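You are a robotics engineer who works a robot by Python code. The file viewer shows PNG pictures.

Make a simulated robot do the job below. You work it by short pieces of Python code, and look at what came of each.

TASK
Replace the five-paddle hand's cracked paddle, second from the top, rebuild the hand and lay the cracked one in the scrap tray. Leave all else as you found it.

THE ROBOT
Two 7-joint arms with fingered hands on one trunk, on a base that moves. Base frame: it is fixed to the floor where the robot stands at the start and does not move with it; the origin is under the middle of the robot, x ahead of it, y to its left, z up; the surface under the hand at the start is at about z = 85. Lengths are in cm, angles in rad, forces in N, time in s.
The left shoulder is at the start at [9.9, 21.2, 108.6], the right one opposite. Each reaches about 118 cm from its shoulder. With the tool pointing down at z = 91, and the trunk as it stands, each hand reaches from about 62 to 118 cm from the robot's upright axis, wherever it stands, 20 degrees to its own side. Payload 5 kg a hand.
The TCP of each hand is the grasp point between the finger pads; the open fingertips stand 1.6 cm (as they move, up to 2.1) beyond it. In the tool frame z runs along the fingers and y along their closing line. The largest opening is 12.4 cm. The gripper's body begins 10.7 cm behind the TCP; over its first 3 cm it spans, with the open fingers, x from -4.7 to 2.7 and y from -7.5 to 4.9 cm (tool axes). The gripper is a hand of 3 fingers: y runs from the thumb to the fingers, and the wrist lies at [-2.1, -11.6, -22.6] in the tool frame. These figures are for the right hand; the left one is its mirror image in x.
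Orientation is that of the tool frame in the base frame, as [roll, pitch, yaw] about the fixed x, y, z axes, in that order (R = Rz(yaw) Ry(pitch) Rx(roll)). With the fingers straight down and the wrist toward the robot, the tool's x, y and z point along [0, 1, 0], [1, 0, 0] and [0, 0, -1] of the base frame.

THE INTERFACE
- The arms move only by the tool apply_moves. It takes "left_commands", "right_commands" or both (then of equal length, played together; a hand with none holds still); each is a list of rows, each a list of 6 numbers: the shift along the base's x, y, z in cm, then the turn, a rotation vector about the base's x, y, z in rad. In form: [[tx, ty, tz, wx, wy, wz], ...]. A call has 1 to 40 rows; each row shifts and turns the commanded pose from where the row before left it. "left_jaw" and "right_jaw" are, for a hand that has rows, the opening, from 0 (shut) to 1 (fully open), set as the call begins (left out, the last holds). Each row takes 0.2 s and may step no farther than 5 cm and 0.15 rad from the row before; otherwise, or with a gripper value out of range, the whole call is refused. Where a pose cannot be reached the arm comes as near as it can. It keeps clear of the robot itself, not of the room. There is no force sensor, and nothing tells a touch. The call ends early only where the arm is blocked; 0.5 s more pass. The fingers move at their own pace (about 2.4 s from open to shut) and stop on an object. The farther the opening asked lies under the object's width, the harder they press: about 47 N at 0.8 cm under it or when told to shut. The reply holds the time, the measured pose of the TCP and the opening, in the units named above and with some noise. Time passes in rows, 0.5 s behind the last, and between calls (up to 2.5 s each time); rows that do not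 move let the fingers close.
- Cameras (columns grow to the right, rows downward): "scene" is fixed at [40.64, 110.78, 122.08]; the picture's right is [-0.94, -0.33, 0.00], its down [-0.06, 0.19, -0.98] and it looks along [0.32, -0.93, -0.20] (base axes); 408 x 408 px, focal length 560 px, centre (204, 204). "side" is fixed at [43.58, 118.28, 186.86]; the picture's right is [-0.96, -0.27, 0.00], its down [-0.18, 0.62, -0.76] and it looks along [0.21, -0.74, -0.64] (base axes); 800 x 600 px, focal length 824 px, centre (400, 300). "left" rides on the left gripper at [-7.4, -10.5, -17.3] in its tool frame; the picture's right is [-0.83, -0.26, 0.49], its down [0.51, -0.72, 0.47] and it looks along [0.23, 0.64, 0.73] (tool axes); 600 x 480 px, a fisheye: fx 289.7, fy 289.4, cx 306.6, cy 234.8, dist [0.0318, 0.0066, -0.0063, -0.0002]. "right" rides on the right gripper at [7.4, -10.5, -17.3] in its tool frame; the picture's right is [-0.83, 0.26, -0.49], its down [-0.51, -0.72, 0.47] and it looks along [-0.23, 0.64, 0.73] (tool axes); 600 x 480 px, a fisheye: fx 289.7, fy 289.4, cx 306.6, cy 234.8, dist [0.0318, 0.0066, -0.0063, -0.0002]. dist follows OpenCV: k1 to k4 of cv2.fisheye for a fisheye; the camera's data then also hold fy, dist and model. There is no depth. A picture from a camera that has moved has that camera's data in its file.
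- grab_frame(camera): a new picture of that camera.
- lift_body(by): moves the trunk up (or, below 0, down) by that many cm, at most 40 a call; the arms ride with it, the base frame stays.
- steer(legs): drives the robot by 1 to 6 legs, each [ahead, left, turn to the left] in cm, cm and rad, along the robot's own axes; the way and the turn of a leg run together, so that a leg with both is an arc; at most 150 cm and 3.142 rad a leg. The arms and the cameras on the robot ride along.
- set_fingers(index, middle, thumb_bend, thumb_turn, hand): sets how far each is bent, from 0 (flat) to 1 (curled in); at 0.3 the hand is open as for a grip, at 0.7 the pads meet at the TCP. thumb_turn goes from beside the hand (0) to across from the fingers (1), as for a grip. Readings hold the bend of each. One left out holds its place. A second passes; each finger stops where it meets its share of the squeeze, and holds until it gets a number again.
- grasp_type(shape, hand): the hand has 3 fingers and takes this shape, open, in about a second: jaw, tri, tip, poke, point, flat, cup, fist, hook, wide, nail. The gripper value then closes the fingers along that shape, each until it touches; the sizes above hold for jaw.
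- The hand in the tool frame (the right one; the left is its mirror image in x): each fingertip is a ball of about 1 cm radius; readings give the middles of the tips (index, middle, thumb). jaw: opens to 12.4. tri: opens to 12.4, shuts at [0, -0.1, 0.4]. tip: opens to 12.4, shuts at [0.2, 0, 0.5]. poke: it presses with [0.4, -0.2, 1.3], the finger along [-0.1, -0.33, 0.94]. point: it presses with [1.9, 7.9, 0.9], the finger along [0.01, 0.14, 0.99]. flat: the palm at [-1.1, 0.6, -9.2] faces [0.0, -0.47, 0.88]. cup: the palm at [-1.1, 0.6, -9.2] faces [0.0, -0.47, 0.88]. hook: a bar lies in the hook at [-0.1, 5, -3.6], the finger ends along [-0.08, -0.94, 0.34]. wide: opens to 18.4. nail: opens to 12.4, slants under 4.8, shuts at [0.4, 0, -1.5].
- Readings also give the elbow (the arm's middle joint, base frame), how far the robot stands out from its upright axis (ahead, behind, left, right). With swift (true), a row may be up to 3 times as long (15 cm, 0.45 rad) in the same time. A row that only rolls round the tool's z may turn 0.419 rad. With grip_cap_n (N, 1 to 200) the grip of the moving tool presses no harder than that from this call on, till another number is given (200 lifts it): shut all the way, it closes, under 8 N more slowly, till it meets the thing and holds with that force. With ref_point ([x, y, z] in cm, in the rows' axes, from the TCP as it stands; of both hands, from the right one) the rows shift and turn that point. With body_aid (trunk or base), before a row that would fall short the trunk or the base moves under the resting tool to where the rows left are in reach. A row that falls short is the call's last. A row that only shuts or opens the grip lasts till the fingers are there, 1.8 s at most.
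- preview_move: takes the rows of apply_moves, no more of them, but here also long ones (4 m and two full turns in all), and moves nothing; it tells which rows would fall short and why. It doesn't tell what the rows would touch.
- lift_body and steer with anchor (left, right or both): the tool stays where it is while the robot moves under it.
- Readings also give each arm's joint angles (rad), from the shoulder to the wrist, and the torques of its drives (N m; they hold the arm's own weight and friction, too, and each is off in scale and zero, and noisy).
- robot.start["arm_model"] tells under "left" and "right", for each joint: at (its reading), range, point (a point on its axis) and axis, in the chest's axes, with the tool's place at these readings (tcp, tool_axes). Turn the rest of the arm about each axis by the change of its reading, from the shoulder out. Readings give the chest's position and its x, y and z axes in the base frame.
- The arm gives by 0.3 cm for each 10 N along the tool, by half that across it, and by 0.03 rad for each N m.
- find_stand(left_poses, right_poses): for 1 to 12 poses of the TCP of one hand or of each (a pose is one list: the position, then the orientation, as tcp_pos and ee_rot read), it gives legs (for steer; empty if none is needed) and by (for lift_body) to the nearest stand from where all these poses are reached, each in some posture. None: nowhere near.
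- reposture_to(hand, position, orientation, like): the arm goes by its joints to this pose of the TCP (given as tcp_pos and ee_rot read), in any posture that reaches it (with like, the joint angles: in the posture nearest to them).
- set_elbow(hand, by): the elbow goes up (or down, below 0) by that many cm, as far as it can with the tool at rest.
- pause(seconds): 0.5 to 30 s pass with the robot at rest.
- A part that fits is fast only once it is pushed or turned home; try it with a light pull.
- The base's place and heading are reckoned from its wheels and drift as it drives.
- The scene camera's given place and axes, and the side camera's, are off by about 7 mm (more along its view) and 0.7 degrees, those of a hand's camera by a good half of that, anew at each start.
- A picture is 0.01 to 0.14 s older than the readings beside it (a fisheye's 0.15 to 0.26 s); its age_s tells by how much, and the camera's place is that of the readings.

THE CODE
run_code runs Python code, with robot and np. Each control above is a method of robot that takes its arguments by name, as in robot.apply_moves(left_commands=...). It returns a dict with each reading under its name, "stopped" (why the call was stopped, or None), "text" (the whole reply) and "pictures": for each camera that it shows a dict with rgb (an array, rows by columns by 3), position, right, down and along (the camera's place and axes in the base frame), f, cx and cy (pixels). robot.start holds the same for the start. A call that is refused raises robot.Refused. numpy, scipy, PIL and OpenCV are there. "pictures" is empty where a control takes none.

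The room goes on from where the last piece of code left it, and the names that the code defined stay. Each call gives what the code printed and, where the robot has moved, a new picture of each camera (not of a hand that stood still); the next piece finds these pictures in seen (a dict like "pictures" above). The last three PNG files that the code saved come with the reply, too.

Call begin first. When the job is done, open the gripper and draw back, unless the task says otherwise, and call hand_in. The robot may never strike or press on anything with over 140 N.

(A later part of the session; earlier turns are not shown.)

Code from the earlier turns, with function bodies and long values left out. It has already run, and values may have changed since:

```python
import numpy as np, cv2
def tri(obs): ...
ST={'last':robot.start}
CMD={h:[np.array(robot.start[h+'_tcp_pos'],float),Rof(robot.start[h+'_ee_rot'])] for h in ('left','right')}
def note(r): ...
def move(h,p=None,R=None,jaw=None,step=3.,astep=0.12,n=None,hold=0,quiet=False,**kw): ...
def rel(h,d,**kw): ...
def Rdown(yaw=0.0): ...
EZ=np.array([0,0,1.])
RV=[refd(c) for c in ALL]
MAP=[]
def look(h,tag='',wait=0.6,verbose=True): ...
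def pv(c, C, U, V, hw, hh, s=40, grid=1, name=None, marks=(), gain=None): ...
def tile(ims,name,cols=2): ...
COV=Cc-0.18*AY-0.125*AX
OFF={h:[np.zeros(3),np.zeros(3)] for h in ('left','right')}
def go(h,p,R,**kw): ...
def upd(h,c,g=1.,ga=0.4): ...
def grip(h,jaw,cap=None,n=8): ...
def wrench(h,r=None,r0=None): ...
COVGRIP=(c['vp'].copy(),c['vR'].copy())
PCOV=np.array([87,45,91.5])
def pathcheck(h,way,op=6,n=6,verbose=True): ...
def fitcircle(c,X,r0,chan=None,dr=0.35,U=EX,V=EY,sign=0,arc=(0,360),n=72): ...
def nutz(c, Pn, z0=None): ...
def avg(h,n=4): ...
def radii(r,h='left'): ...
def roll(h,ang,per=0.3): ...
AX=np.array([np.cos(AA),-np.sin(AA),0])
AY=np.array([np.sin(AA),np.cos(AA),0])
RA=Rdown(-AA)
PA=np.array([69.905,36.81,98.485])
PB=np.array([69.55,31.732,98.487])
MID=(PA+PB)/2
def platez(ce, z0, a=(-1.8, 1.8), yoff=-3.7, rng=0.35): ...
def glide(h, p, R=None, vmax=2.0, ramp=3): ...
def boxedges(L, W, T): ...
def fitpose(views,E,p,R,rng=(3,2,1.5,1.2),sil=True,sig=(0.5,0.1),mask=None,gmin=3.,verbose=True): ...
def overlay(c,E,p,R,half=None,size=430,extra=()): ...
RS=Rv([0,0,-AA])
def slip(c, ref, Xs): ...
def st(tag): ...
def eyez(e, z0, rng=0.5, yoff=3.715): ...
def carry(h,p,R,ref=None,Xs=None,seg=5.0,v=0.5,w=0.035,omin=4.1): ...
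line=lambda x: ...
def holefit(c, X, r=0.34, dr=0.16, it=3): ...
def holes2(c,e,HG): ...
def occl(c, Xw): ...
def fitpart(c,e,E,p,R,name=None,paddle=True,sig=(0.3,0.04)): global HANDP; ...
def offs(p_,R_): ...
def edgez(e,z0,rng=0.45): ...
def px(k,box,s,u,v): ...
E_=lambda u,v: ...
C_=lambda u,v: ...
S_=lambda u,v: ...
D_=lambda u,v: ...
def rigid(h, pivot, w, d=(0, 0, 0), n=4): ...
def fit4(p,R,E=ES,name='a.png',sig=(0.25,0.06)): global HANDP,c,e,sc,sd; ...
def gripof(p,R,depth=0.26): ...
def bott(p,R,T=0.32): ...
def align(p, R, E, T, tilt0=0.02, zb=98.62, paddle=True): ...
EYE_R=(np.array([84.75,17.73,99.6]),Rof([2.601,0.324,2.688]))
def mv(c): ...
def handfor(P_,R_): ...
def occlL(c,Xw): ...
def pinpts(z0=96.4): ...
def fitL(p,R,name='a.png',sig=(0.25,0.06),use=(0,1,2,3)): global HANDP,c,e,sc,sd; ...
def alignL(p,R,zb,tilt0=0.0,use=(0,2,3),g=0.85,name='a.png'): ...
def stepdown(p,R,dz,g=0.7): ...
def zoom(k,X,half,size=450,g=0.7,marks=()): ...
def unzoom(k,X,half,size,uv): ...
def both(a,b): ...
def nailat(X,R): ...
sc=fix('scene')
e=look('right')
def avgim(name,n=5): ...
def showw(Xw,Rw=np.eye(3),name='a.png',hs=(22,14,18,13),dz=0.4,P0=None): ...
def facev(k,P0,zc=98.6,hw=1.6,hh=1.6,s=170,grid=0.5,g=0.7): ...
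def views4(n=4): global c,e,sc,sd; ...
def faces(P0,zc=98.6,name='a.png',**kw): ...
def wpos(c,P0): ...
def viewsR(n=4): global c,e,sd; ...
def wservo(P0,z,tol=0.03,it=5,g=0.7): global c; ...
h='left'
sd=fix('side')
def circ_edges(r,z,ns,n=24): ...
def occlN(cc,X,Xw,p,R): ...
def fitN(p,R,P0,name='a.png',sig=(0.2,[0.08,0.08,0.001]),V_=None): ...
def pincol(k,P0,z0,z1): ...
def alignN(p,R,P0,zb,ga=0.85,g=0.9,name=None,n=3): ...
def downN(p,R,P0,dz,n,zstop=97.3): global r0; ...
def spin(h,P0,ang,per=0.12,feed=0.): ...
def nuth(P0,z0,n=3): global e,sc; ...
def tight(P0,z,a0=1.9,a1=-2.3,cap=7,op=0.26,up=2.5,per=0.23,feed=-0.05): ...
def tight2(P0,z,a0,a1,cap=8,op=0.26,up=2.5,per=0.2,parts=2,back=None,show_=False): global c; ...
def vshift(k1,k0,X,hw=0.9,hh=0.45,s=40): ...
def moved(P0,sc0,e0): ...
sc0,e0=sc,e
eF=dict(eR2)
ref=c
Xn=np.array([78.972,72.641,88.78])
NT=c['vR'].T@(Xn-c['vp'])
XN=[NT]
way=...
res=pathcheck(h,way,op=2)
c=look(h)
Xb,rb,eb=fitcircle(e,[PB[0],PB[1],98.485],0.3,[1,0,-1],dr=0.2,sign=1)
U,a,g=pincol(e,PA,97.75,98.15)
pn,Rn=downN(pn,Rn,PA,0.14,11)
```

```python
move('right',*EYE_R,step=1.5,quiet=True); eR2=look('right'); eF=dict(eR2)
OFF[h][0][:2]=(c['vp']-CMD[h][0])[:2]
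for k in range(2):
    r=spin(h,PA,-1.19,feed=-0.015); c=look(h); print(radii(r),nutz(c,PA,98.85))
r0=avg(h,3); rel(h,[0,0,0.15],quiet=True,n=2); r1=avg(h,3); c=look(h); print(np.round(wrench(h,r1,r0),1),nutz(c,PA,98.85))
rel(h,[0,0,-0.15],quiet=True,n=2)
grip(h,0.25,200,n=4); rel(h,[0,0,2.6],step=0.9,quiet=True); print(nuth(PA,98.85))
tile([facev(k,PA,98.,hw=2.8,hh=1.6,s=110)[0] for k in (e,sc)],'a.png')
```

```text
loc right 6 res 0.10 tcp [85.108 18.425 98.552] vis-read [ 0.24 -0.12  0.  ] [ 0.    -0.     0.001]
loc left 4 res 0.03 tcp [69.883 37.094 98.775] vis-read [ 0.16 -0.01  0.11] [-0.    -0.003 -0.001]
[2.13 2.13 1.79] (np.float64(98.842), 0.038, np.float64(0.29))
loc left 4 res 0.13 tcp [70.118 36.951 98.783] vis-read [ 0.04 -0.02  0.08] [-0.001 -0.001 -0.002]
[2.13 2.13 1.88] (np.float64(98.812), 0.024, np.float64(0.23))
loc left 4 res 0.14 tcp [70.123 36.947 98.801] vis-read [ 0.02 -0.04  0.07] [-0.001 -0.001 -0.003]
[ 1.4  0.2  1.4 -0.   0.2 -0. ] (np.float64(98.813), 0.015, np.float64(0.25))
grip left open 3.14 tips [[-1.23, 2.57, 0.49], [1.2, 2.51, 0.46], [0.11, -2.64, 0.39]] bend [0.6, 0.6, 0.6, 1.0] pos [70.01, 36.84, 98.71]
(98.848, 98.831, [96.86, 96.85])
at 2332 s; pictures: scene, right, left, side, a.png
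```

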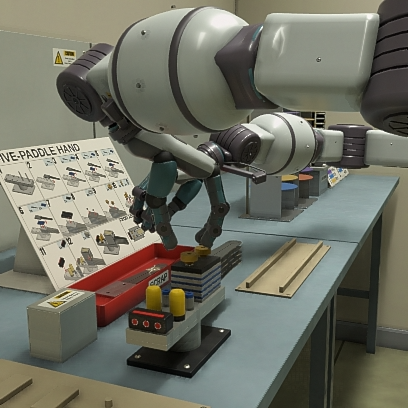

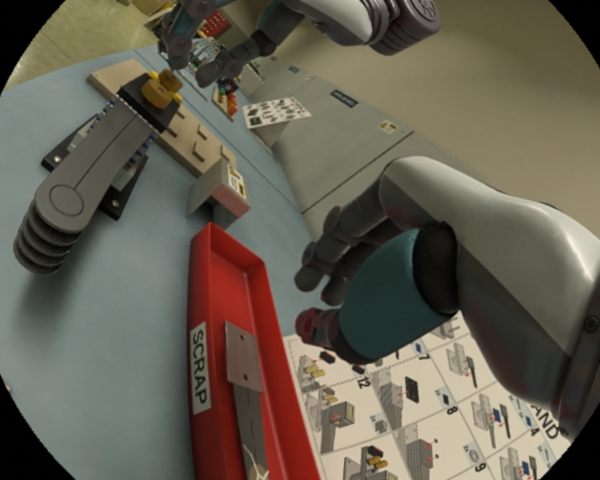

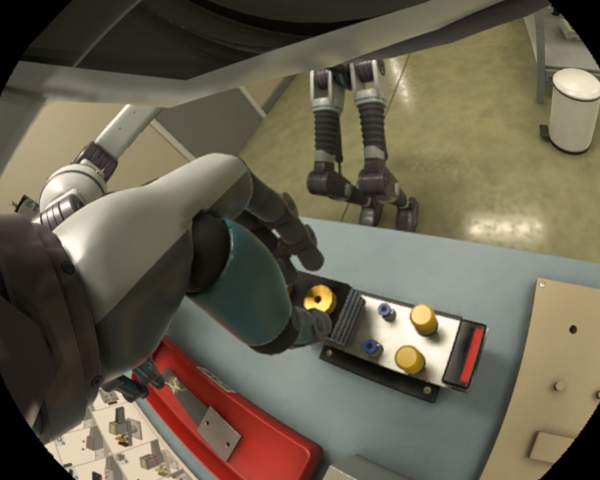

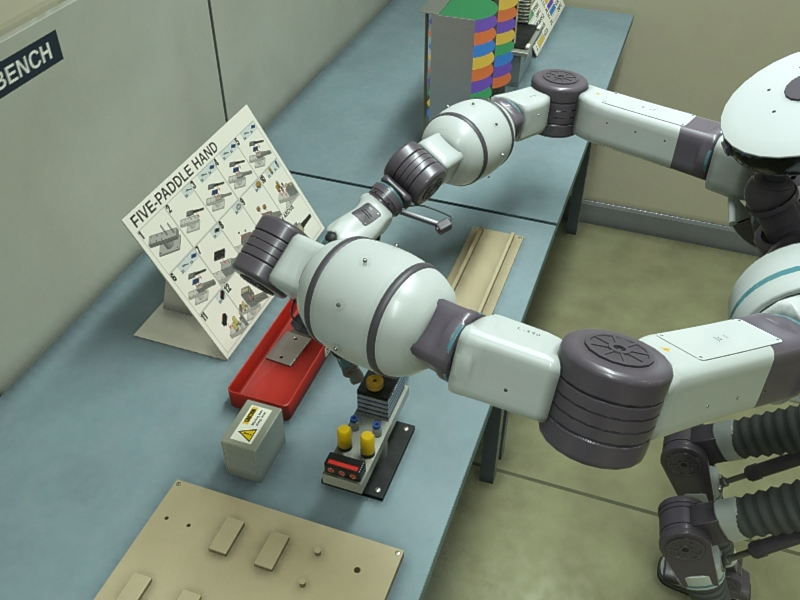

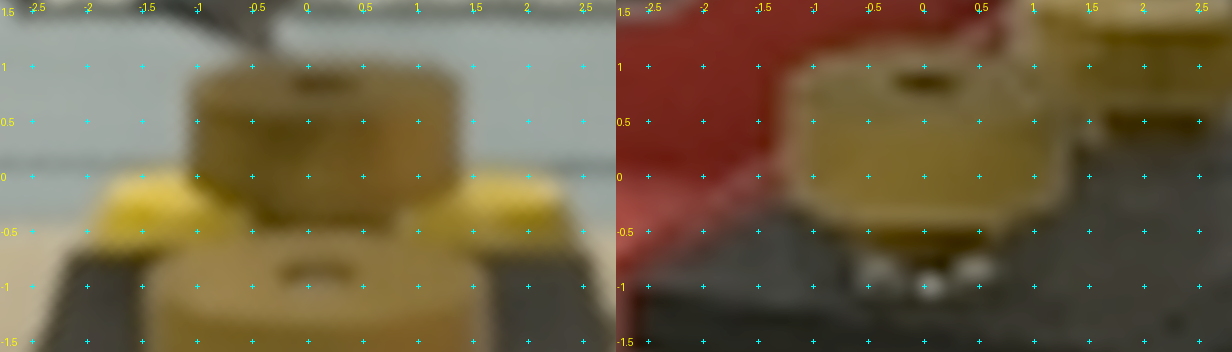

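```python
go(h,[PA[0],PA[1],101.5],Rdown(-1.6),quiet=True); go(h,[PA[0],PA[1],101.5],Rdown(0),quiet=True,astep=0.14); c=look(h); upd(h,c,1.0,0.); OFF[h][1][:]=0
go(h,[PA[0],PA[1],101.5],Rdown(2.05),quiet=True,astep=0.14); c=look(h); upd(h,c,0.5,0.); print(ST['last']['left_joint angles'])
zz=(98.84,98.84)
for k in range(4):
    z=max(np.mean(zz[:2])+0.12,98.76); zz=tight(PA,z,a0=2.05,a1=-2.45,op=0.25)
```

```text
loc left 16 res 0.13 tcp [ 69.878  36.835 101.531] vis-read [ 0.05 -0.01  0.07] [-0.     0.     0.001]
loc left 13 res 0.04 tcp [ 69.843  36.743 101.531] vis-read [ 0.1  -0.08  0.01] [-0.    -0.002  0.002]
[-0.044, 2.517, 0.588, 1.723, 1.967, -1.777, 2.67]
stroke [2.11 2.09 2.07] [2.08 2.   2.08] [69.8, 36.74, 99.07] [69.9, 36.76, 98.95] 1.63 [-0.016 -0.014 -0.004] 2349.1 (98.724, 98.694, [96.83, 96.82])
stroke [2.18 2.1  1.96] [2.08 2.1  1.96] [69.89, 36.76, 98.73] [70.0, 37.01, 98.81] 1.81 [-0.012 -0.015 -0.007] 2363.2 (98.697, 98.588, [96.82, 96.83])
stroke [1.99 2.08 1.97] [2.02 1.93 1.83] [69.96, 36.79, 98.65] [70.03, 36.89, 98.73] 1.46 [-0.009 -0.012 -0.007] 2376.7 (98.595, 98.578, [96.82, 96.82])
stroke [1.86 1.79 1.65] [1.76 1.76 1.6 ] [69.92, 36.74, 98.73] [69.97, 37.07, 98.76] 1.01 [-0.011 -0.011 -0.001] 2391.5 (98.552, 98.51, [96.84, 96.84])
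at 2398 s; pictures: scene, left, side
```

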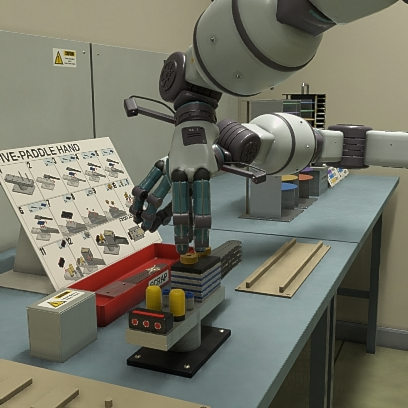

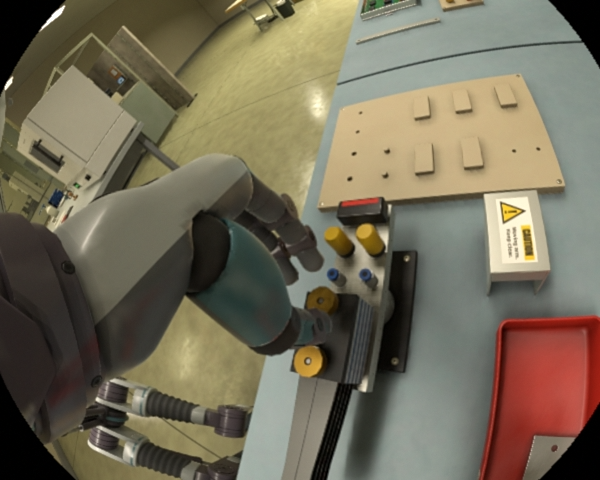

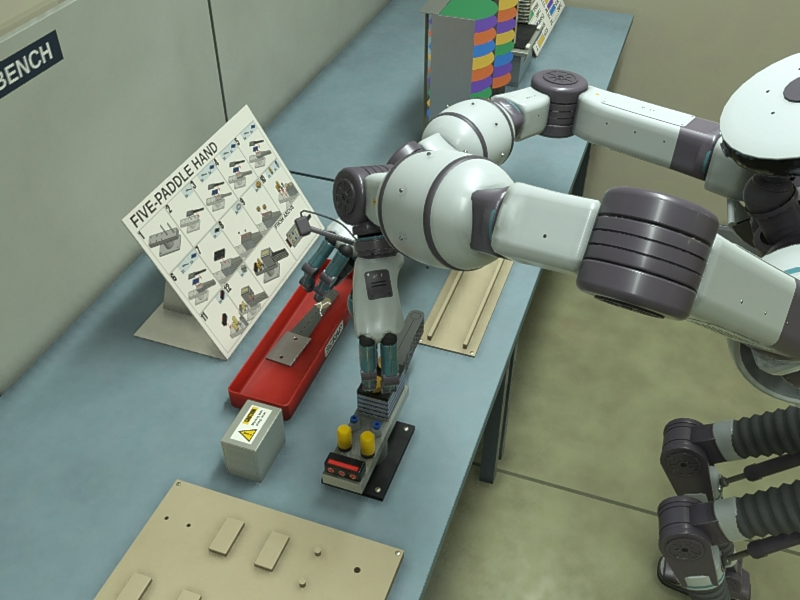

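```python
for k in range(2):
    zz=tight2(PA,98.68,2.05,-2.45,cap=8,op=0.25,parts=3); nuth(PA,98.5,6)
    if k: print('moved',moved(PA,sc0,e0))
    sc0,e0=sc,e
    if k==0: roll(h,4.5,0.38)
tile([facev(k,PA,97.7,hw=2.8,hh=1.6,s=110)[0] for k in (e,sc)],'b.png')
```

```text
grip left open 2.55 tips [[-1.13, 1.81, 0.4], [1.19, 2.01, 0.36], [-0.05, -2.08, 0.3]] bend [0.65, 0.64, 0.62, 1.0] pos [69.78, 36.64, 98.67]
grip left open 2.07 tips [[-1.22, 1.76, 0.36], [1.22, 1.78, 0.42], [-0.01, -2.01, 0.35]] bend [0.65, 0.65, 0.64, 1.0] pos [69.79, 36.61, 98.71]
 part [-0.05 -0.06 98.79] 1.61 [[-1.21, 1.51, 0.45], [1.14, 1.57, 0.29], [-0.23, -1.64, 0.31]] [-0.001  0.009  0.005] tq [-1.8, 0.65, -0.07]
 part [-0.09  0.13 98.72] 1.65 [[-1.21, 1.51, 0.45], [1.14, 1.65, 0.33], [-0.11, -1.6, 0.34]] [ 0.012 -0.008  0.003] tq [0.77, 1.86, -0.08]
 part [ 0.1   0.15 98.65] 1.35 [[-1.24, 1.56, 0.38], [1.36, 1.39, 0.34], [-0.32, -1.52, 0.26]] [-0.005 -0.015  0.006] tq [1.74, -0.12, -0.04]
2412.0 (98.531, 98.462, [96.86, 96.85])
grip left open 2.03 tips [[-1.32, 2.14, 0.52], [1.22, 2.11, 0.49], [0.02, -2.29, 0.44]] bend [0.62, 0.63, 0.63, 1.0] pos [69.8, 36.97, 98.71]
grip left open 1.95 tips [[-1.18, 1.66, 0.43], [1.14, 1.62, 0.39], [-0.01, -2.09, 0.31]] bend [0.66, 0.66, 0.63, 1.0] pos [69.9, 36.82, 98.64]
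 part [-0.01 -0.02 98.77] 1.51 [[-1.23, 1.49, 0.44], [1.15, 1.47, 0.42], [-0.21, -1.75, 0.31]] [0.005 0.008 0.009] tq [-1.21, 0.35, -0.09]
 part [-0.05  0.08 98.66] 1.37 [[-1.23, 1.49, 0.44], [1.22, 1.44, 0.37], [0.15, -1.67, 0.26]] [ 0.013 -0.007  0.003] tq [0.68, 1.89, -0.01]
 part [ 0.08  0.01 98.74] 1.15 [[-1.27, 1.58, 0.48], [1.35, 1.47, 0.48], [0.06, -1.97, 0.36]] [-0.008 -0.015  0.005] tq [1.09, -0.56, 0.0]
2433.6 (98.482, 98.411, [96.87, 96.87])
moved [-0.023, -0.086, -0.005]
at 2438 s; pictures: scene, left, side, b.png
```

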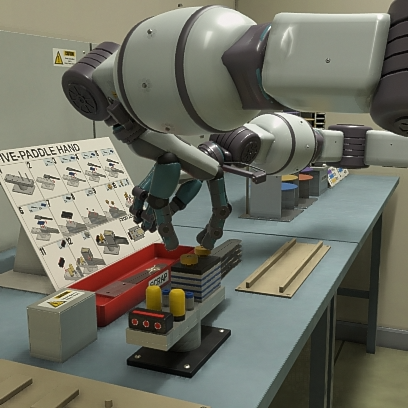

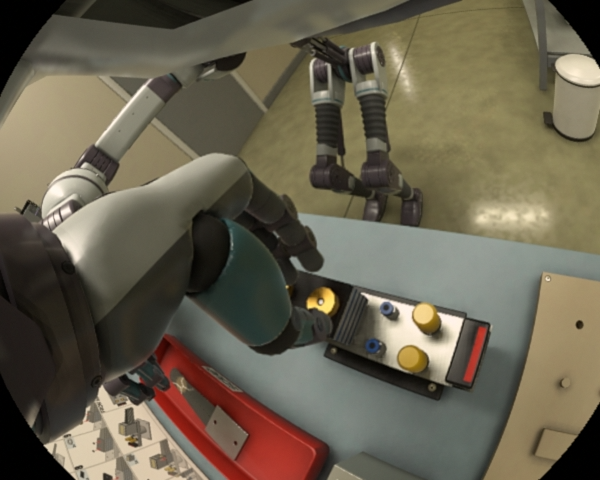

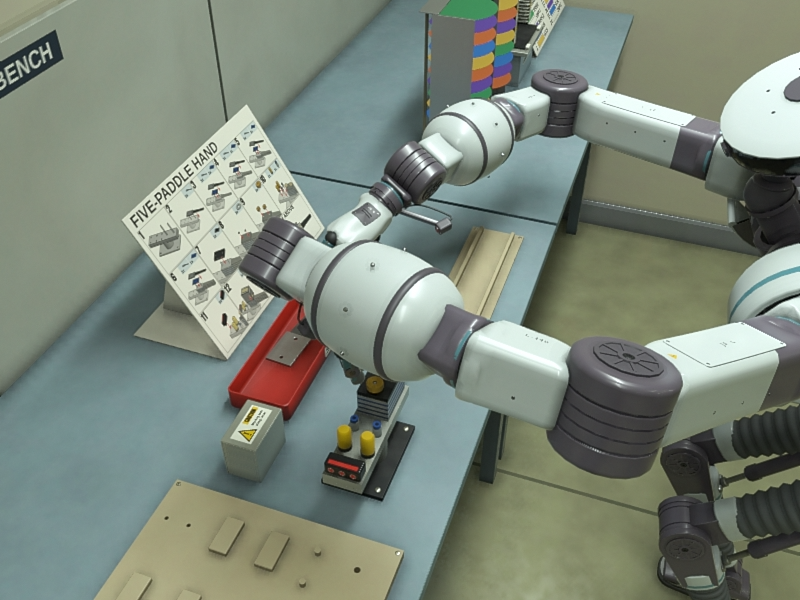

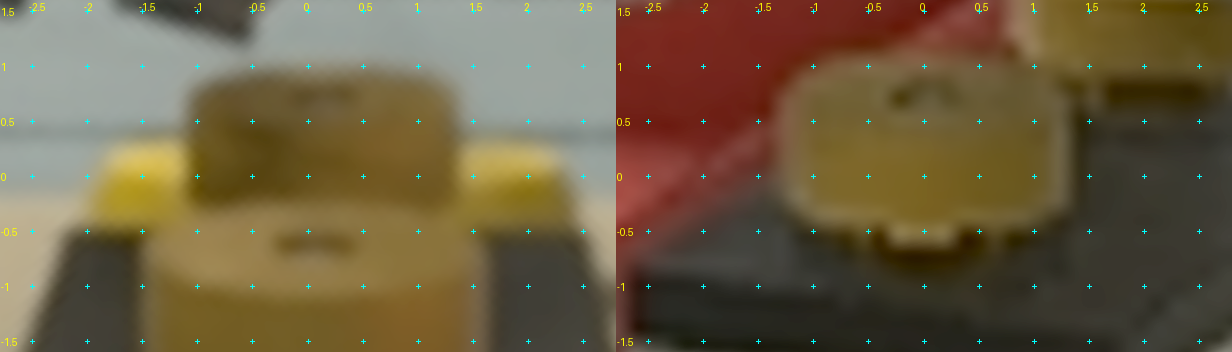

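```python
def movedA(sc0,e0): return [vshift(sc,sc0,[PA[0],PA[1],98.75],hw=0.7,hh=0.3),vshift(sc,sc0,[PA[0],PA[1],97.3],hw=0.9,hh=0.35),vshift(e,e0,[PA[0],PA[1],98.65],hw=1.3,hh=0.25),vshift(e,e0,[PB[0],PB[1],98.5],hw=1.,hh=0.3)]
for k in range(2):
    roll(h,4.5,0.38)
    zz=tight2(PA,98.62,2.05,-2.45,cap=8,op=0.25,parts=3); nuth(PA,98.5,6)
    m=movedA(sc0,e0); print('moved',m); sc1,e1=sc0,e0; sc0,e0=sc,e
    if abs(m[2]-m[3])<0.012 and abs(m[0])<0.012: break
tile([facev(k,PA,97.7,hw=2.8,hh=1.6,s=110)[0] for k in (e1,sc1,e,sc)],'b.png')
```

```text
grip left open 2.25 tips [[-1.18, 1.98, 0.53], [1.22, 2.08, 0.46], [0.06, -2.29, 0.41]] bend [0.63, 0.63, 0.63, 1.0] pos [69.85, 36.78, 98.76]
grip left open 1.73 tips [[-1.19, 1.62, 0.39], [1.21, 1.62, 0.42], [-0.09, -1.89, 0.36]] bend [0.66, 0.66, 0.64, 1.0] pos [69.87, 36.73, 98.71]
 part [-0.13 -0.   98.73] 1.53 [[-1.19, 1.62, 0.39], [1.17, 1.39, 0.25], [-0.14, -1.87, 0.38]] [0.    0.01  0.011] tq [-1.73, 0.99, -0.06]
 part [-0.07  0.17 98.62] 1.43 [[-1.21, 1.44, 0.41], [1.29, 1.4, 0.23], [-0.3, -1.57, 0.32]] [ 0.013 -0.004  0.007] tq [0.84, 2.43, -0.11]
 part [ 0.15  0.07 98.68] 1.2 [[-1.17, 1.39, 0.45], [1.29, 1.4, 0.23], [0.04, -1.52, 0.24]] [-0.004 -0.011  0.007] tq [1.37, 0.04, -0.09]
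2454.8 (98.496, 98.379, [96.86, 96.86])
moved [-0.001, -0.0, -0.013, 0.001]
grip left open 2.35 tips [[-1.2, 1.88, 0.4], [1.15, 1.85, 0.39], [0.04, -2.13, 0.32]] bend [0.65, 0.64, 0.63, 1.0] pos [69.86, 36.82, 98.75]
grip left open 2.07 tips [[-1.18, 1.79, 0.38], [1.31, 1.74, 0.3], [-0.03, -1.92, 0.28]] bend [0.65, 0.65, 0.64, 1.0] pos [69.86, 36.8, 98.77]
 part [-0.14 -0.02 98.79] 1.98 [[-1.12, 1.89, 0.33], [1.27, 1.65, 0.35], [-0.11, -1.87, 0.33]] [0.006 0.008 0.012] tq [-1.78, 0.68, -0.11]
 part [-0.09  0.24 98.58] 1.67 [[-1.16, 1.41, 0.36], [1.33, 1.46, 0.26], [-0.2, -1.52, 0.36]] [ 0.015 -0.007  0.008] tq [0.79, 2.51, 0.05]
 part [ 0.16  0.13 98.64] 1.22 [[-1.17, 1.57, 0.41], [1.19, 1.36, 0.44], [0.03, -1.54, 0.26]] [-0.002 -0.015  0.014] tq [1.83, -0.13, -0.01]
2475.8 (98.418, 98.388, [96.87, 96.86])
moved [-0.005, -0.003, -0.034, -0.004]
at 2480 s; pictures: scene, side, b.png
```

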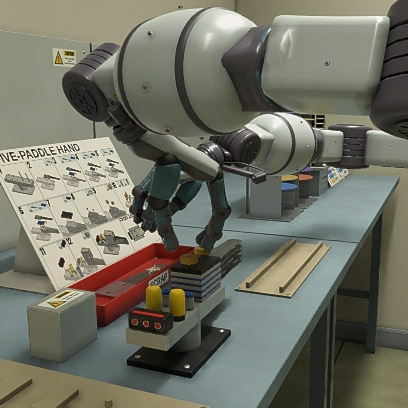

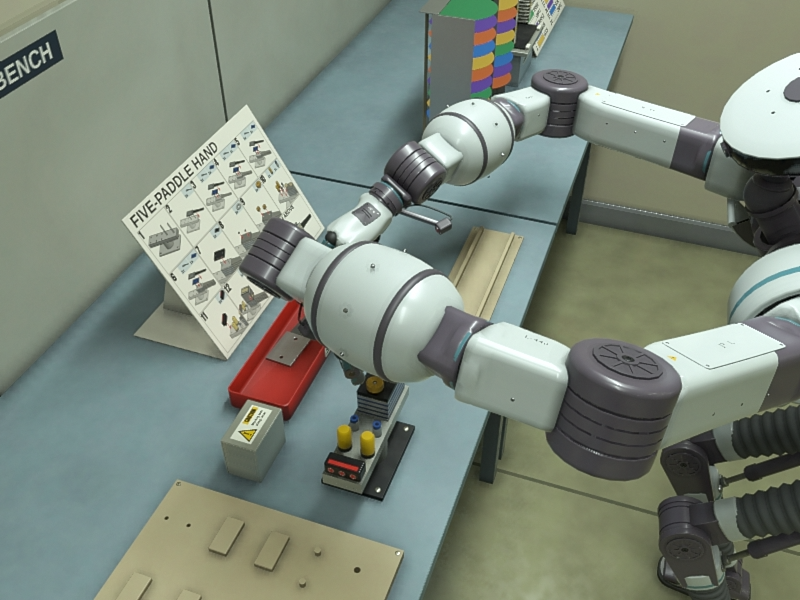

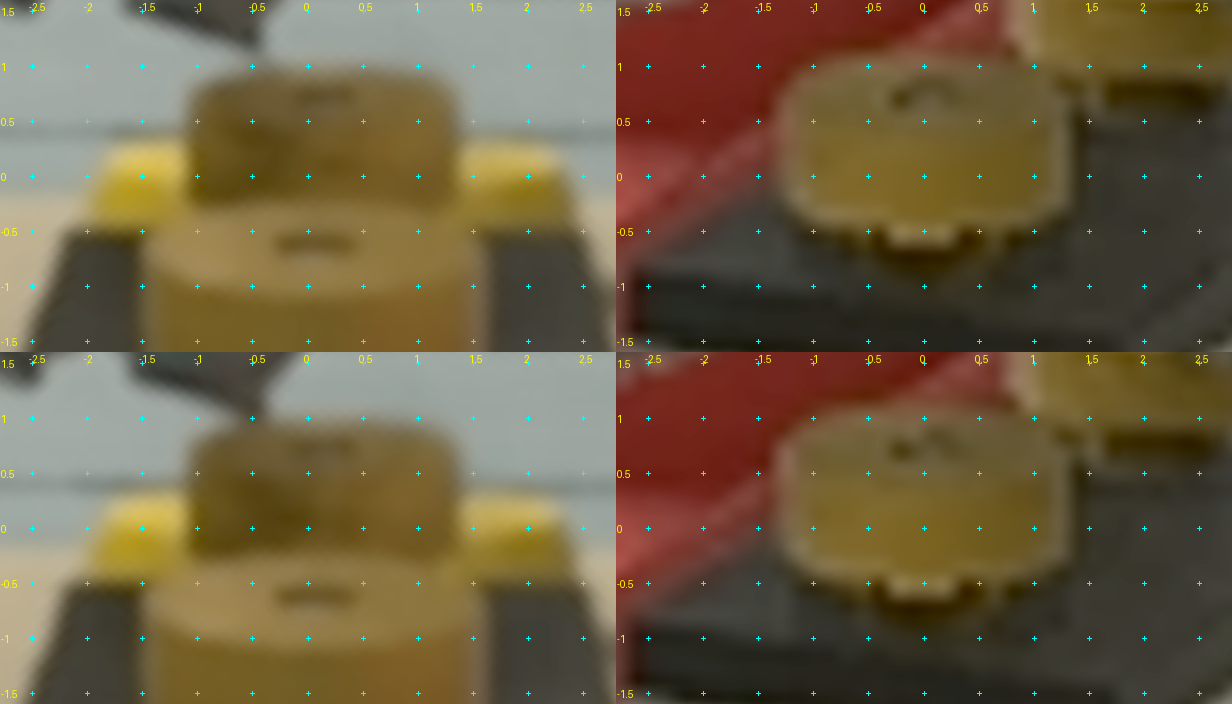

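```python
roll(h,3.15,0.38)
zz=tight2(PA,98.6,0.7,-0.7,cap=15,op=0.25,parts=1,per=0.12)
zz=tight2(PB,98.6,0.65,-0.7,cap=14,op=0.25,parts=1,per=0.12)
glide(h,MID+[1.5,1,104.5],RA); views4(5)
for P0 in (PA,PB): print([nutz(k,P0,98.48) for k in (c,)])
print(movedA(sc0,e0),platez(e,96.9))
tile([pv(k,MID+[0,0,96],AY*s,EZ,6,4,s=50,grid=1,gain=0.7) if k is c else zoom(k,MID+[0,0,96],hf,600) for k,s,hf in ((c,-1,0),(e,1,70),(sc,1,45),(sd,1,45))],'a.png')
```

```text
grip left open 2.41 tips [[-1.19, 2.07, 0.41], [1.18, 2.08, 0.34], [-0.03, -2.12, 0.36]] bend [0.63, 0.63, 0.62, 1.0] pos [69.73, 36.94, 98.66]
grip left open 1.62 tips [[-1.19, 1.63, 0.37], [1.22, 1.39, 0.39], [-0.06, -1.71, 0.26]] bend [0.67, 0.68, 0.65, 1.0] pos [69.67, 36.97, 98.63]
 part [-0.04  0.33 98.73] 0.89 [[-1.26, 1.54, 0.5], [1.3, 0.91, 0.29], [0.25, -1.41, 0.33]] [ 0.014 -0.007  0.014] tq [1.05, 1.92, 0.06]
2492.3 (98.515, 98.455, [96.87, 96.87])
grip left open 2.37 tips [[-1.21, 2.09, 0.48], [1.2, 1.98, 0.44], [-0.02, -2.14, 0.31]] bend [0.63, 0.63, 0.62, 1.0] pos [69.42, 31.8, 98.54]
grip left open 1.05 tips [[-1.28, 1.33, 0.48], [1.19, 1.07, 0.29], [0.07, -1.58, 0.3]] bend [0.68, 0.7, 0.66, 1.0] pos [69.26, 31.75, 98.57]
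 part [-0.15  0.   98.75] 0.82 [[-1.2, 1.27, 0.48], [1.25, 1.27, 0.56], [-0.05, -1.64, 0.39]] [0.012 0.    0.005] tq [0.69, 1.44, 0.0]
2506.5 (98.489, 98.606, [96.88, 96.89])
hand [ 71.116  35.196 104.512] open 3.06 F [ 54.4 -25.4  -9.6]
[(np.float64(98.392), 0.24, np.float64(0.3))]
[(np.float64(98.455), 0.013, np.float64(0.29))]
[0.026, -0.002, -0.071, 0.014] [96.87, 96.87]
at 2514 s; pictures: scene, left, side, a.png
```

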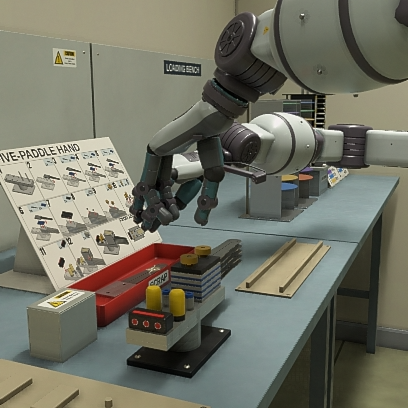

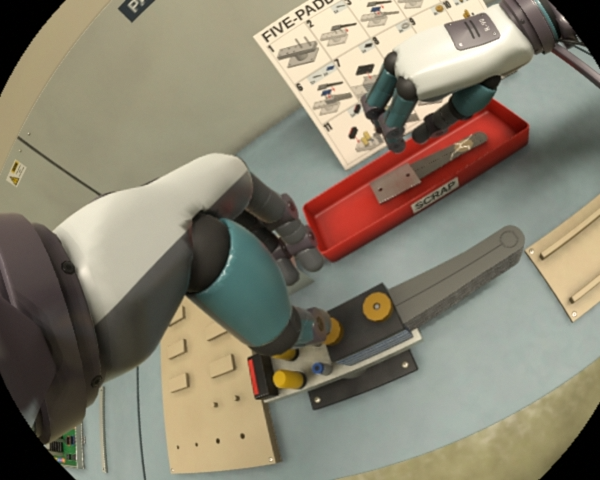

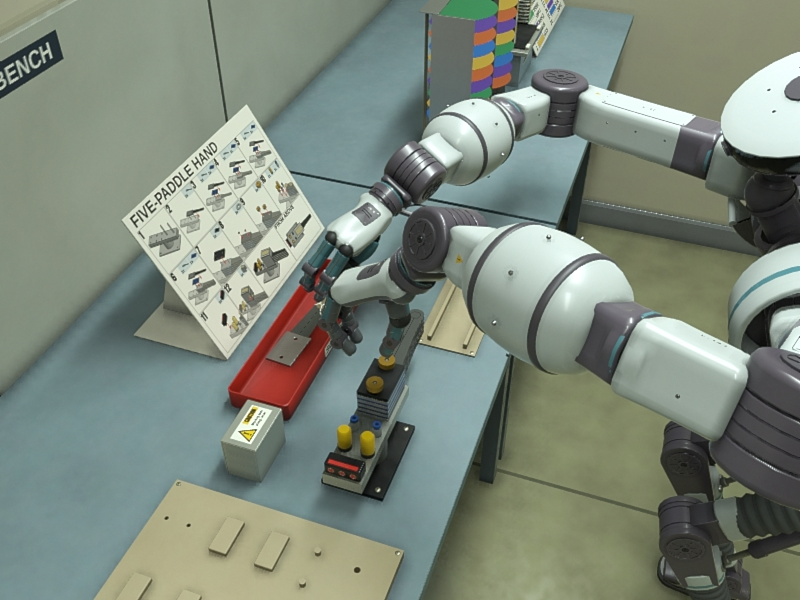

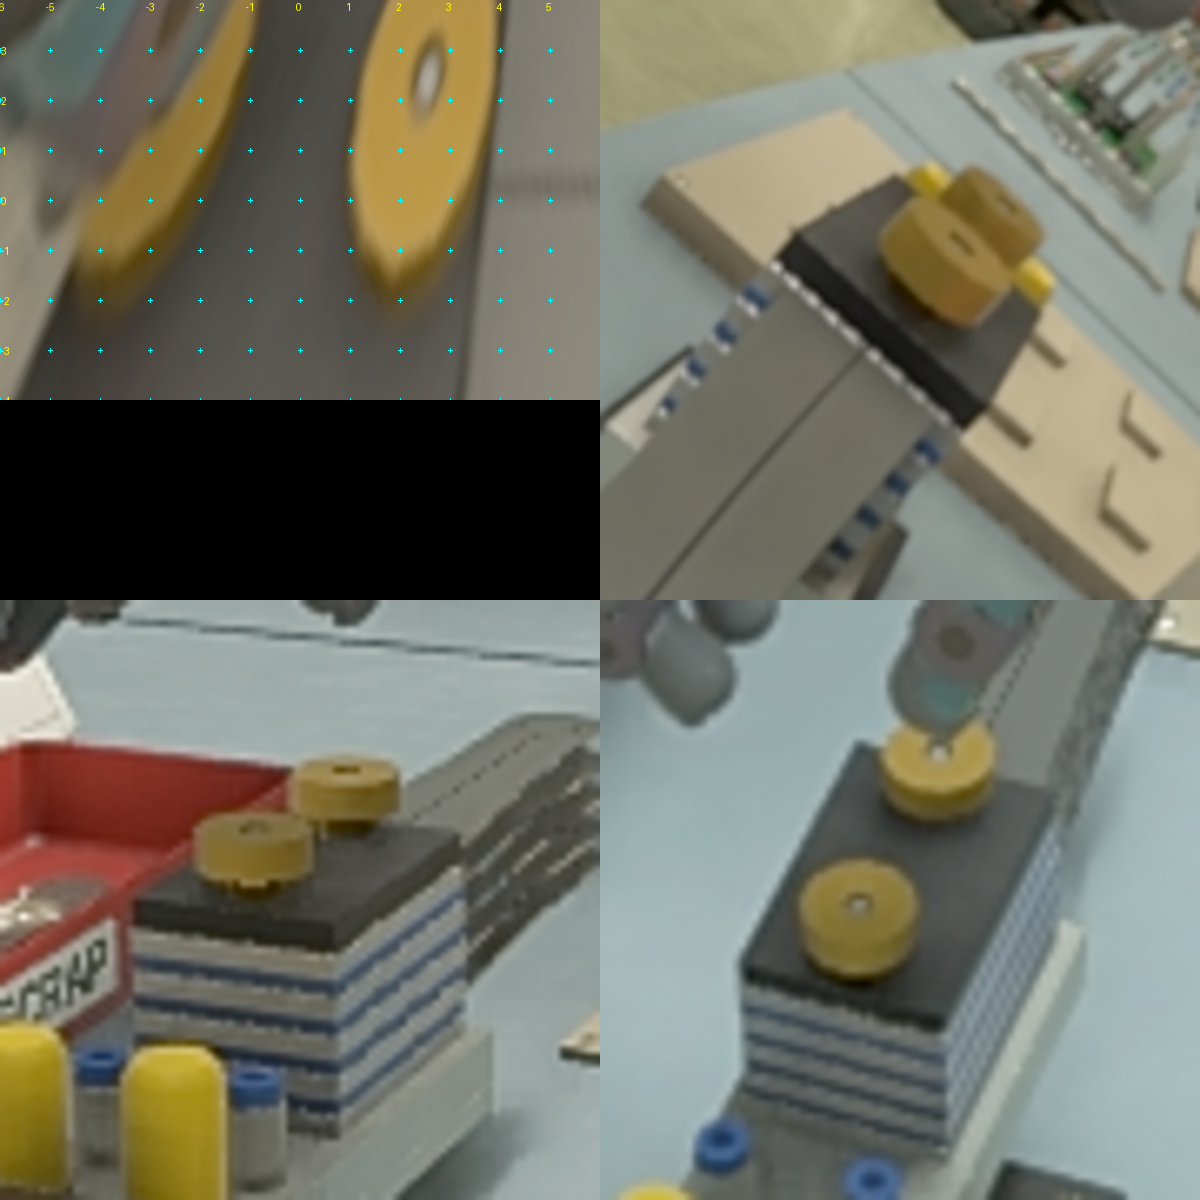

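```python
print(COV,COVGRIP,PCOV,[ (f['name'],f['X'],f['U'],f['V'],f['hs']) for f in MAP if f['name'] in ('lab1','lab2','cov')])
way=[(np.array([80,42,105.]),RA),(np.array([87,45,101.]),RA)]
res=pathcheck(h,way,op=9); assert res[:,1].min()>1 and res[:,2].max()<0.05
glide(h,*way[0]); note(robot.grasp_type(shape='jaw',hand=h)); grip(h,7.6/12.4,200,n=6)
glide(h,*way[1]); c=look(h); upd(h,c,1.0,0.7); views4(3)
X0=np.array([86.9,44.6,90.])
tile([zoom(k,X0,hf,600) for k,hf in ((c,85),(e,50),(sc,55),(sd,55))],'a.png')
```

```text
[69.714 34.228 99.63 ] (array([69.74 , 34.578, 98.488]), array([[ 0.063,  0.998, -0.   ],
       [ 0.998, -0.063,  0.001],
       [ 0.001, -0.   , -1.   ]])) [87.  45.  91.5] [('lab1', array([69.709, 36.128, 99.637]), array([1., 0., 0.]), array([0., 1., 0.]), 1.6), ('lab2', array([69.786, 32.699, 99.637]), array([1., 0., 0.]), array([0., 1., 0.]), 1.7), ('cov', array([86.74 , 44.159, 92.614]), array([1., 0., 0.]), array([0., 1., 0.]), 1.9)]
  leg box 4.9 other 12.3 ik 0.00 [ 0.06  2.14  0.61  1.7   1.75 -0.88  0.48]
  leg box 4.4 other 18.8 ik 0.00 [-0.13  2.21  0.66  1.49  1.84 -0.79  0.34]
grip left open 7.56 tips [[-0.75, 4.85, 0.47], [1.61, 4.82, 0.48], [0.05, -4.78, 0.45]] bend [0.46, 0.45, 0.46, 0.99] pos [79.92, 41.98, 105.0]
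loc left 7 res 0.06 tcp [ 86.88   44.994 101.098] vis-read [-0.   -0.01  0.04] [-0.001  0.    -0.001]
hand [ 86.876  44.993 101.097] open 7.56 F [25.3 -3.5 -1.6]
at 2523 s; pictures: scene, left, side, a.png
```

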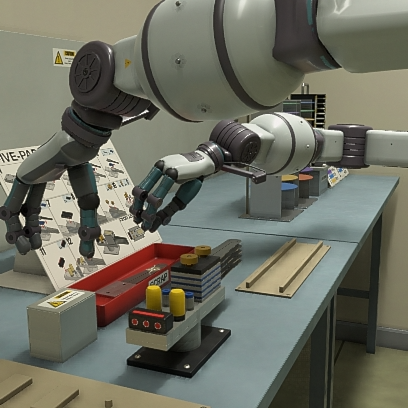

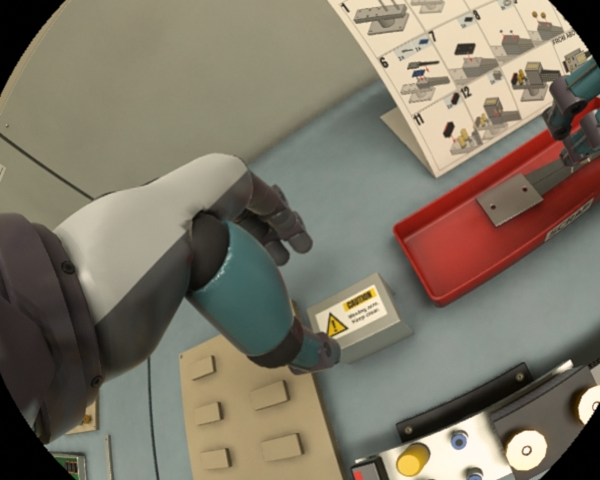

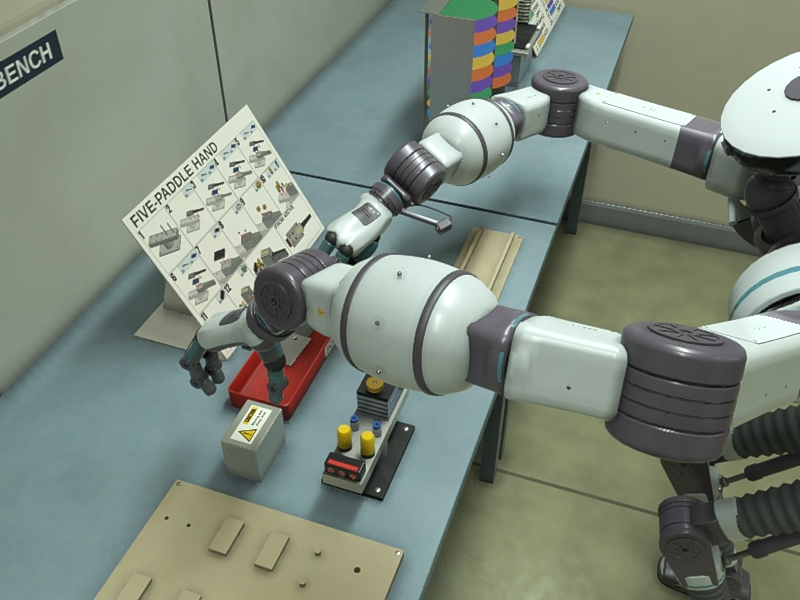

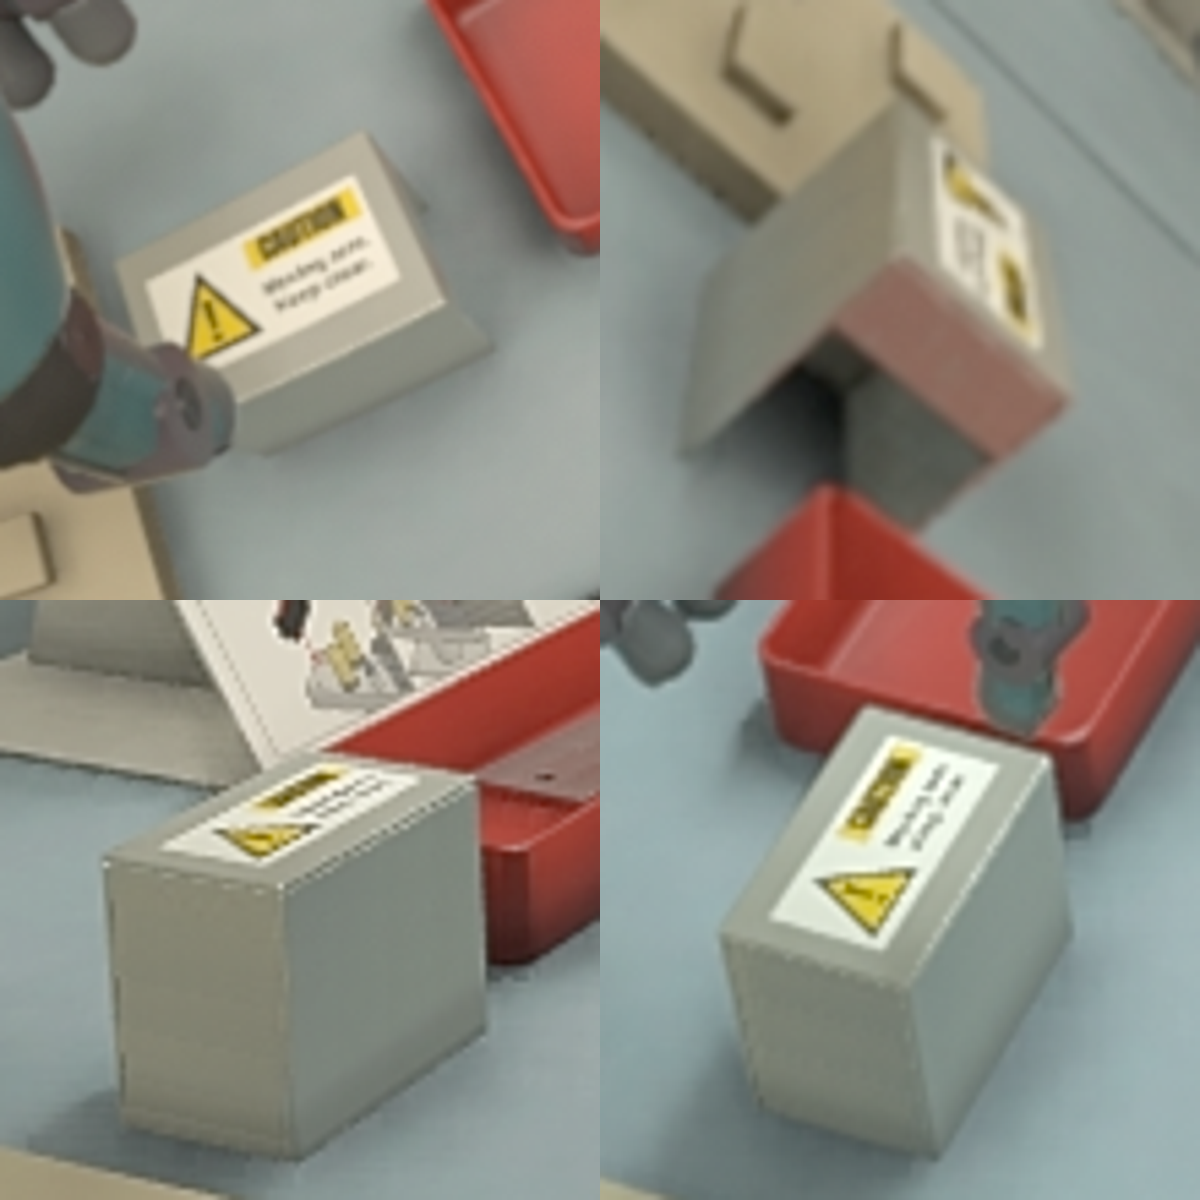

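```python
def Z(k,hf,u,v): return (k,unzoom(k,X0,hf,600,(u,v)))
cs={'front -x top':[Z(c,85,444,303),Z(e,50,297,257),Z(sc,55,477,181),Z(sd,55,452,156)],
    'front +x top':[Z(c,85,364,130),Z(e,50,470,401),Z(sc,55,315,150),Z(sd,55,268,106)],
    'rear +x top':[Z(c,85,117,263),Z(sc,55,104,263),Z(sd,55,122,334)],
    'rear -x top':[Z(e,50,298,97),Z(sc,55,281,288),Z(sd,55,308,386)],
    'front -x bot':[Z(c,85,495,349),Z(e,50,78,455),Z(sc,55,487,431),Z(sd,55,474,333)],
    'rear -x bot':[Z(sc,55,297,560),Z(sd,55,338,560)]}
CS={}
for k,v in cs.items(): X,er=tri(v); CS[k]=X; print(k,np.round(X,2),np.abs(er).max())
print('W',np.linalg.norm(CS['front -x top']-CS['front +x top']),np.linalg.norm(CS['rear -x top']-CS['rear +x top']),'L',np.linalg.norm(CS['front -x top']-CS['rear -x top']),np.linalg.norm(CS['front +x top']-CS['rear +x top']))
def boxedges2(L,W,T):
    E=boxedges(L,W,T); E=[q for q in E if not(q[0][2]<-1 and q[0][1]<0 and q[1][1]<0)]
    for s in (1,-1):
        for t in (1,-1): E.append(((s*W/2,t*L/2,0),(s*W/2,t*L/2,-T),[(s,0,0),(0,t,0)]))
    return E
best=[]
for W_ in (5.4,5.55,5.7):
    for L_ in (8.0,8.2,8.4):
        E_=boxedges2(L_,W_,7.6); print(W_,L_,end=' '); fitpose([c,e,sc,sd],E_,np.array([86.9,44.55,92.6]),RS,sil=False,sig=(0.4,0.05))
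```

```text
front -x top [83.85 40.5  92.42] 1.3
front +x top [89.43 40.13 92.55] 0.9
rear +x top [90.07 48.77 92.35] 0.7
rear -x top [84.45 49.1  92.44] 0.1
front -x bot [83.84 40.59 85.03] 0.4
rear -x bot [84.44 49.14 85.02] 0.0
W 5.599683367330612 5.6359396657461405 L 8.625177599500732 8.671476442726348
5.4 8.0 fit [86.734 44.247 92.545] rot [ 0.007 -0.005 -0.057] [(140, 0.24), (137, 0.59), (157, 0.21), (161, 0.21)]
5.4 8.2 fit [86.784 44.464 92.493] rot [-0.016 -0.002 -0.067] [(144, 0.25), (133, 0.57), (158, 0.29), (133, 0.2)]
5.4 8.4 fit [86.816 44.605 92.466] rot [-0.016 -0.003 -0.082] [(128, 0.33), (135, 0.57), (188, 0.21), (198, 0.35)]
5.55 8.0 fit [86.803 44.272 92.572] rot [ 0.005 -0.006 -0.053] [(161, 0.34), (162, 0.49), (164, 0.27), (184, 0.29)]
5.55 8.2 fit [86.827 44.415 92.547] rot [-0.004 -0.005 -0.056] [(158, 0.4), (162, 0.44), (153, 0.26), (158, 0.2)]
5.55 8.4 fit [86.891 44.603 92.474] rot [-0.015 -0.003 -0.08 ] [(140, 0.34), (149, 0.54), (201, 0.22), (210, 0.37)]
5.7 8.0 fit [86.882 44.271 92.574] rot [ 0.008 -0.005 -0.053] [(179, 0.29), (182, 0.32), (183, 0.25), (189, 0.24)]
5.7 8.2 fit [86.909 44.443 92.554] rot [-0.003 -0.004 -0.061] [(170, 0.24), (177, 0.34), (186, 0.28), (158, 0.23)]
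5.7 8.4 fit [86.953 44.69  92.518] rot [-0.018 -0.002 -0.079] [(165, 0.31), (173, 0.38), (227, 0.25), (233, 0.37)]
at 2523 s; pictures: none, as the robot has not moved
```

```python
for W_,L_,T_ in ((5.7,8.6,7.55),(5.7,8.75,7.55),(5.8,8.75,7.55),(5.7,8.9,7.55),(5.7,8.75,7.45),(5.7,8.75,7.63)):
    E_=boxedges2(L_,W_,T_); print(W_,L_,T_,end=' '); fitpose([c,e,sc,sd],E_,np.array([86.95,44.63,92.52]),RS,sil=False,sig=(0.4,0.05))
EC=boxedges2(8.7,5.7,7.55)
pc,Rc=fitpose([c,e,sc,sd],EC,np.array([86.95,44.63,92.52]),RS,sil=False,sig=(0.4,0.05))
tile([overlay(k,EC,pc,Rc,size=500) for k in (c,e,sc,sd)],'a.png')
print([(i,v.get('h'),v.get('tag'),np.round(v['position'],0).tolist()) for i,v in enumerate(RV)])
```

```text
5.7 8.6 7.55 fit [86.947 44.673 92.52 ] rot [-0.008 -0.    -0.068] [(183, 0.19), (175, 0.31), (228, 0.22), (237, 0.25)]
5.7 8.75 7.55 fit [86.938 44.661 92.531] rot [-0.004 -0.001 -0.062] [(193, 0.28), (187, 0.32), (239, 0.2), (241, 0.18)]
5.8 8.75 7.55 fit [86.96  44.656 92.521] rot [-0.005 -0.003 -0.064] [(199, 0.41), (191, 0.31), (239, 0.21), (243, 0.19)]
5.7 8.9 7.55 fit [86.909 44.699 92.559] rot [ 0.003 -0.004 -0.055] [(183, 0.39), (190, 0.33), (237, 0.26), (239, 0.26)]
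5.7 8.75 7.45 fit [86.943 44.667 92.512] rot [-0.004  0.002 -0.062] [(194, 0.33), (181, 0.37), (232, 0.25), (236, 0.21)]
5.7 8.75 7.63 fit [86.933 44.66  92.546] rot [-0.004 -0.005 -0.062] [(194, 0.28), (190, 0.34), (236, 0.16), (238, 0.17)]
fit [86.937 44.677 92.534] rot [-0.007 -0.001 -0.064] [(188, 0.25), (182, 0.31), (233, 0.2), (237, 0.18)]
[(0, 'right', 'sheet', [83.0, 6.0, 114.0]), (1, 'right', 'over', [75.0, 6.0, 129.0]), (2, 'right', 'cal', [62.0, -6.0, 121.0]), (3, 'right', 'cal', [57.0, -18.0, 119.0]), (4, 'right', 'cal', [61.0, 2.0, 125.0]), (5, 'right', 'cal', [60.0, 20.0, 127.0]), (6, 'right', 'cal', [64.0, 31.0, 125.0]), (7, 'right', 'cal', [62.0, 35.0, 120.0]), (8, 'right', 'cal', [60.0, 2.0, 129.0]), (9, 'right', 'cal', [58.0, -10.0, 129.0]), (10, 'left', 'cal', [59.0, 63.0, 128.0]), (11, 'left', 'cal', [64.0, 72.0, 120.0]), (12, 'left', 'cal', [60.0, 63.0, 126.0]), (13, 'left', 'cal', [59.0, 47.0, 128.0]), (14, 'left', 'cal', [65.0, 35.0, 126.0]), (15, 'left', 'cal', [63.0, 30.0, 119.0]), (16, 'left', 'start', [38.0, 58.0, 135.0]), (17, 'right', 'start', [56.0, 5.0, 136.0]), (18, 'side', None, [43.0, 118.0, 187.0]), (19, 'scene', None, [41.0, 111.0, 122.0])]
at 2523 s; pictures: a.png
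```

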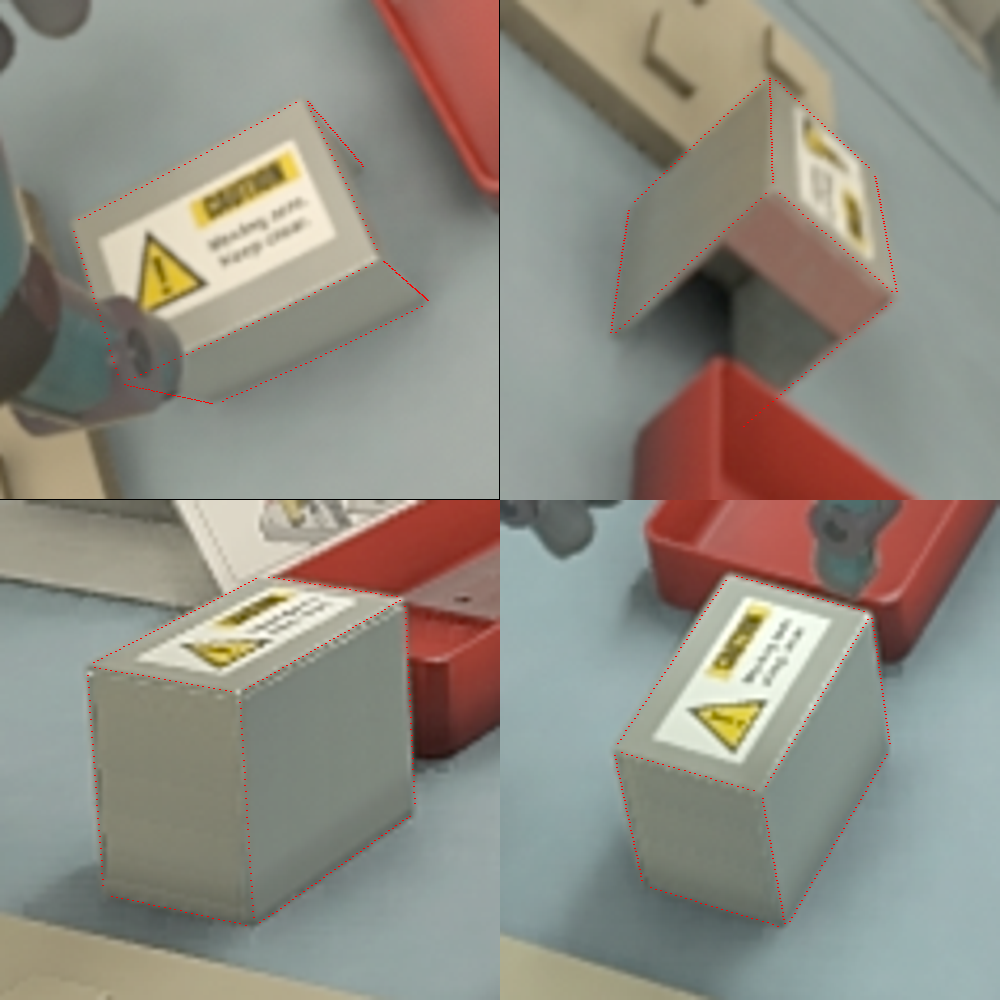

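```python
EC=boxedges2(8.7,5.68,7.58)
old=[]
for i in (18,19,15,7,6,14):
    d=dict(RV[i]); d.update(RV[i].get('ref_pose',{})); old.append(d); print(i,'ref_pose' in RV[i])
pC0,RC0=fitpose(old,EC,COV.copy(),RS,sil=False,sig=(0.4,0.05))
pC1,RC1=fitpose(old[:2],EC,COV.copy(),RS,sil=False,sig=(0.4,0.05))
print('rel. to pins mid',(pC0-MID)@AX,(pC0-MID)@AY,(pC1-MID)@AX,(pC1-MID)@AY)
tile([overlay(k,EC,pC0,RC0,size=420) for k in old],'a.png',3)
```

```text
18 True
19 True
15 True
7 True
6 True
14 True
fit [69.734 34.258 99.507] rot [-0.003  0.001 -0.071] [(234, 0.18), (207, 0.39), (117, 0.29), (160, 0.19), (157, 0.19), (153, 0.14)]
fit [69.753 34.2   99.46 ] rot [ 0.007  0.003 -0.07 ] [(232, 0.18), (207, 0.36)]
rel. to pins mid 0.007752113238384774 -0.012146388760400157 0.02987515593913136 -0.06955305389714726
at 2523 s; pictures: a.png
```

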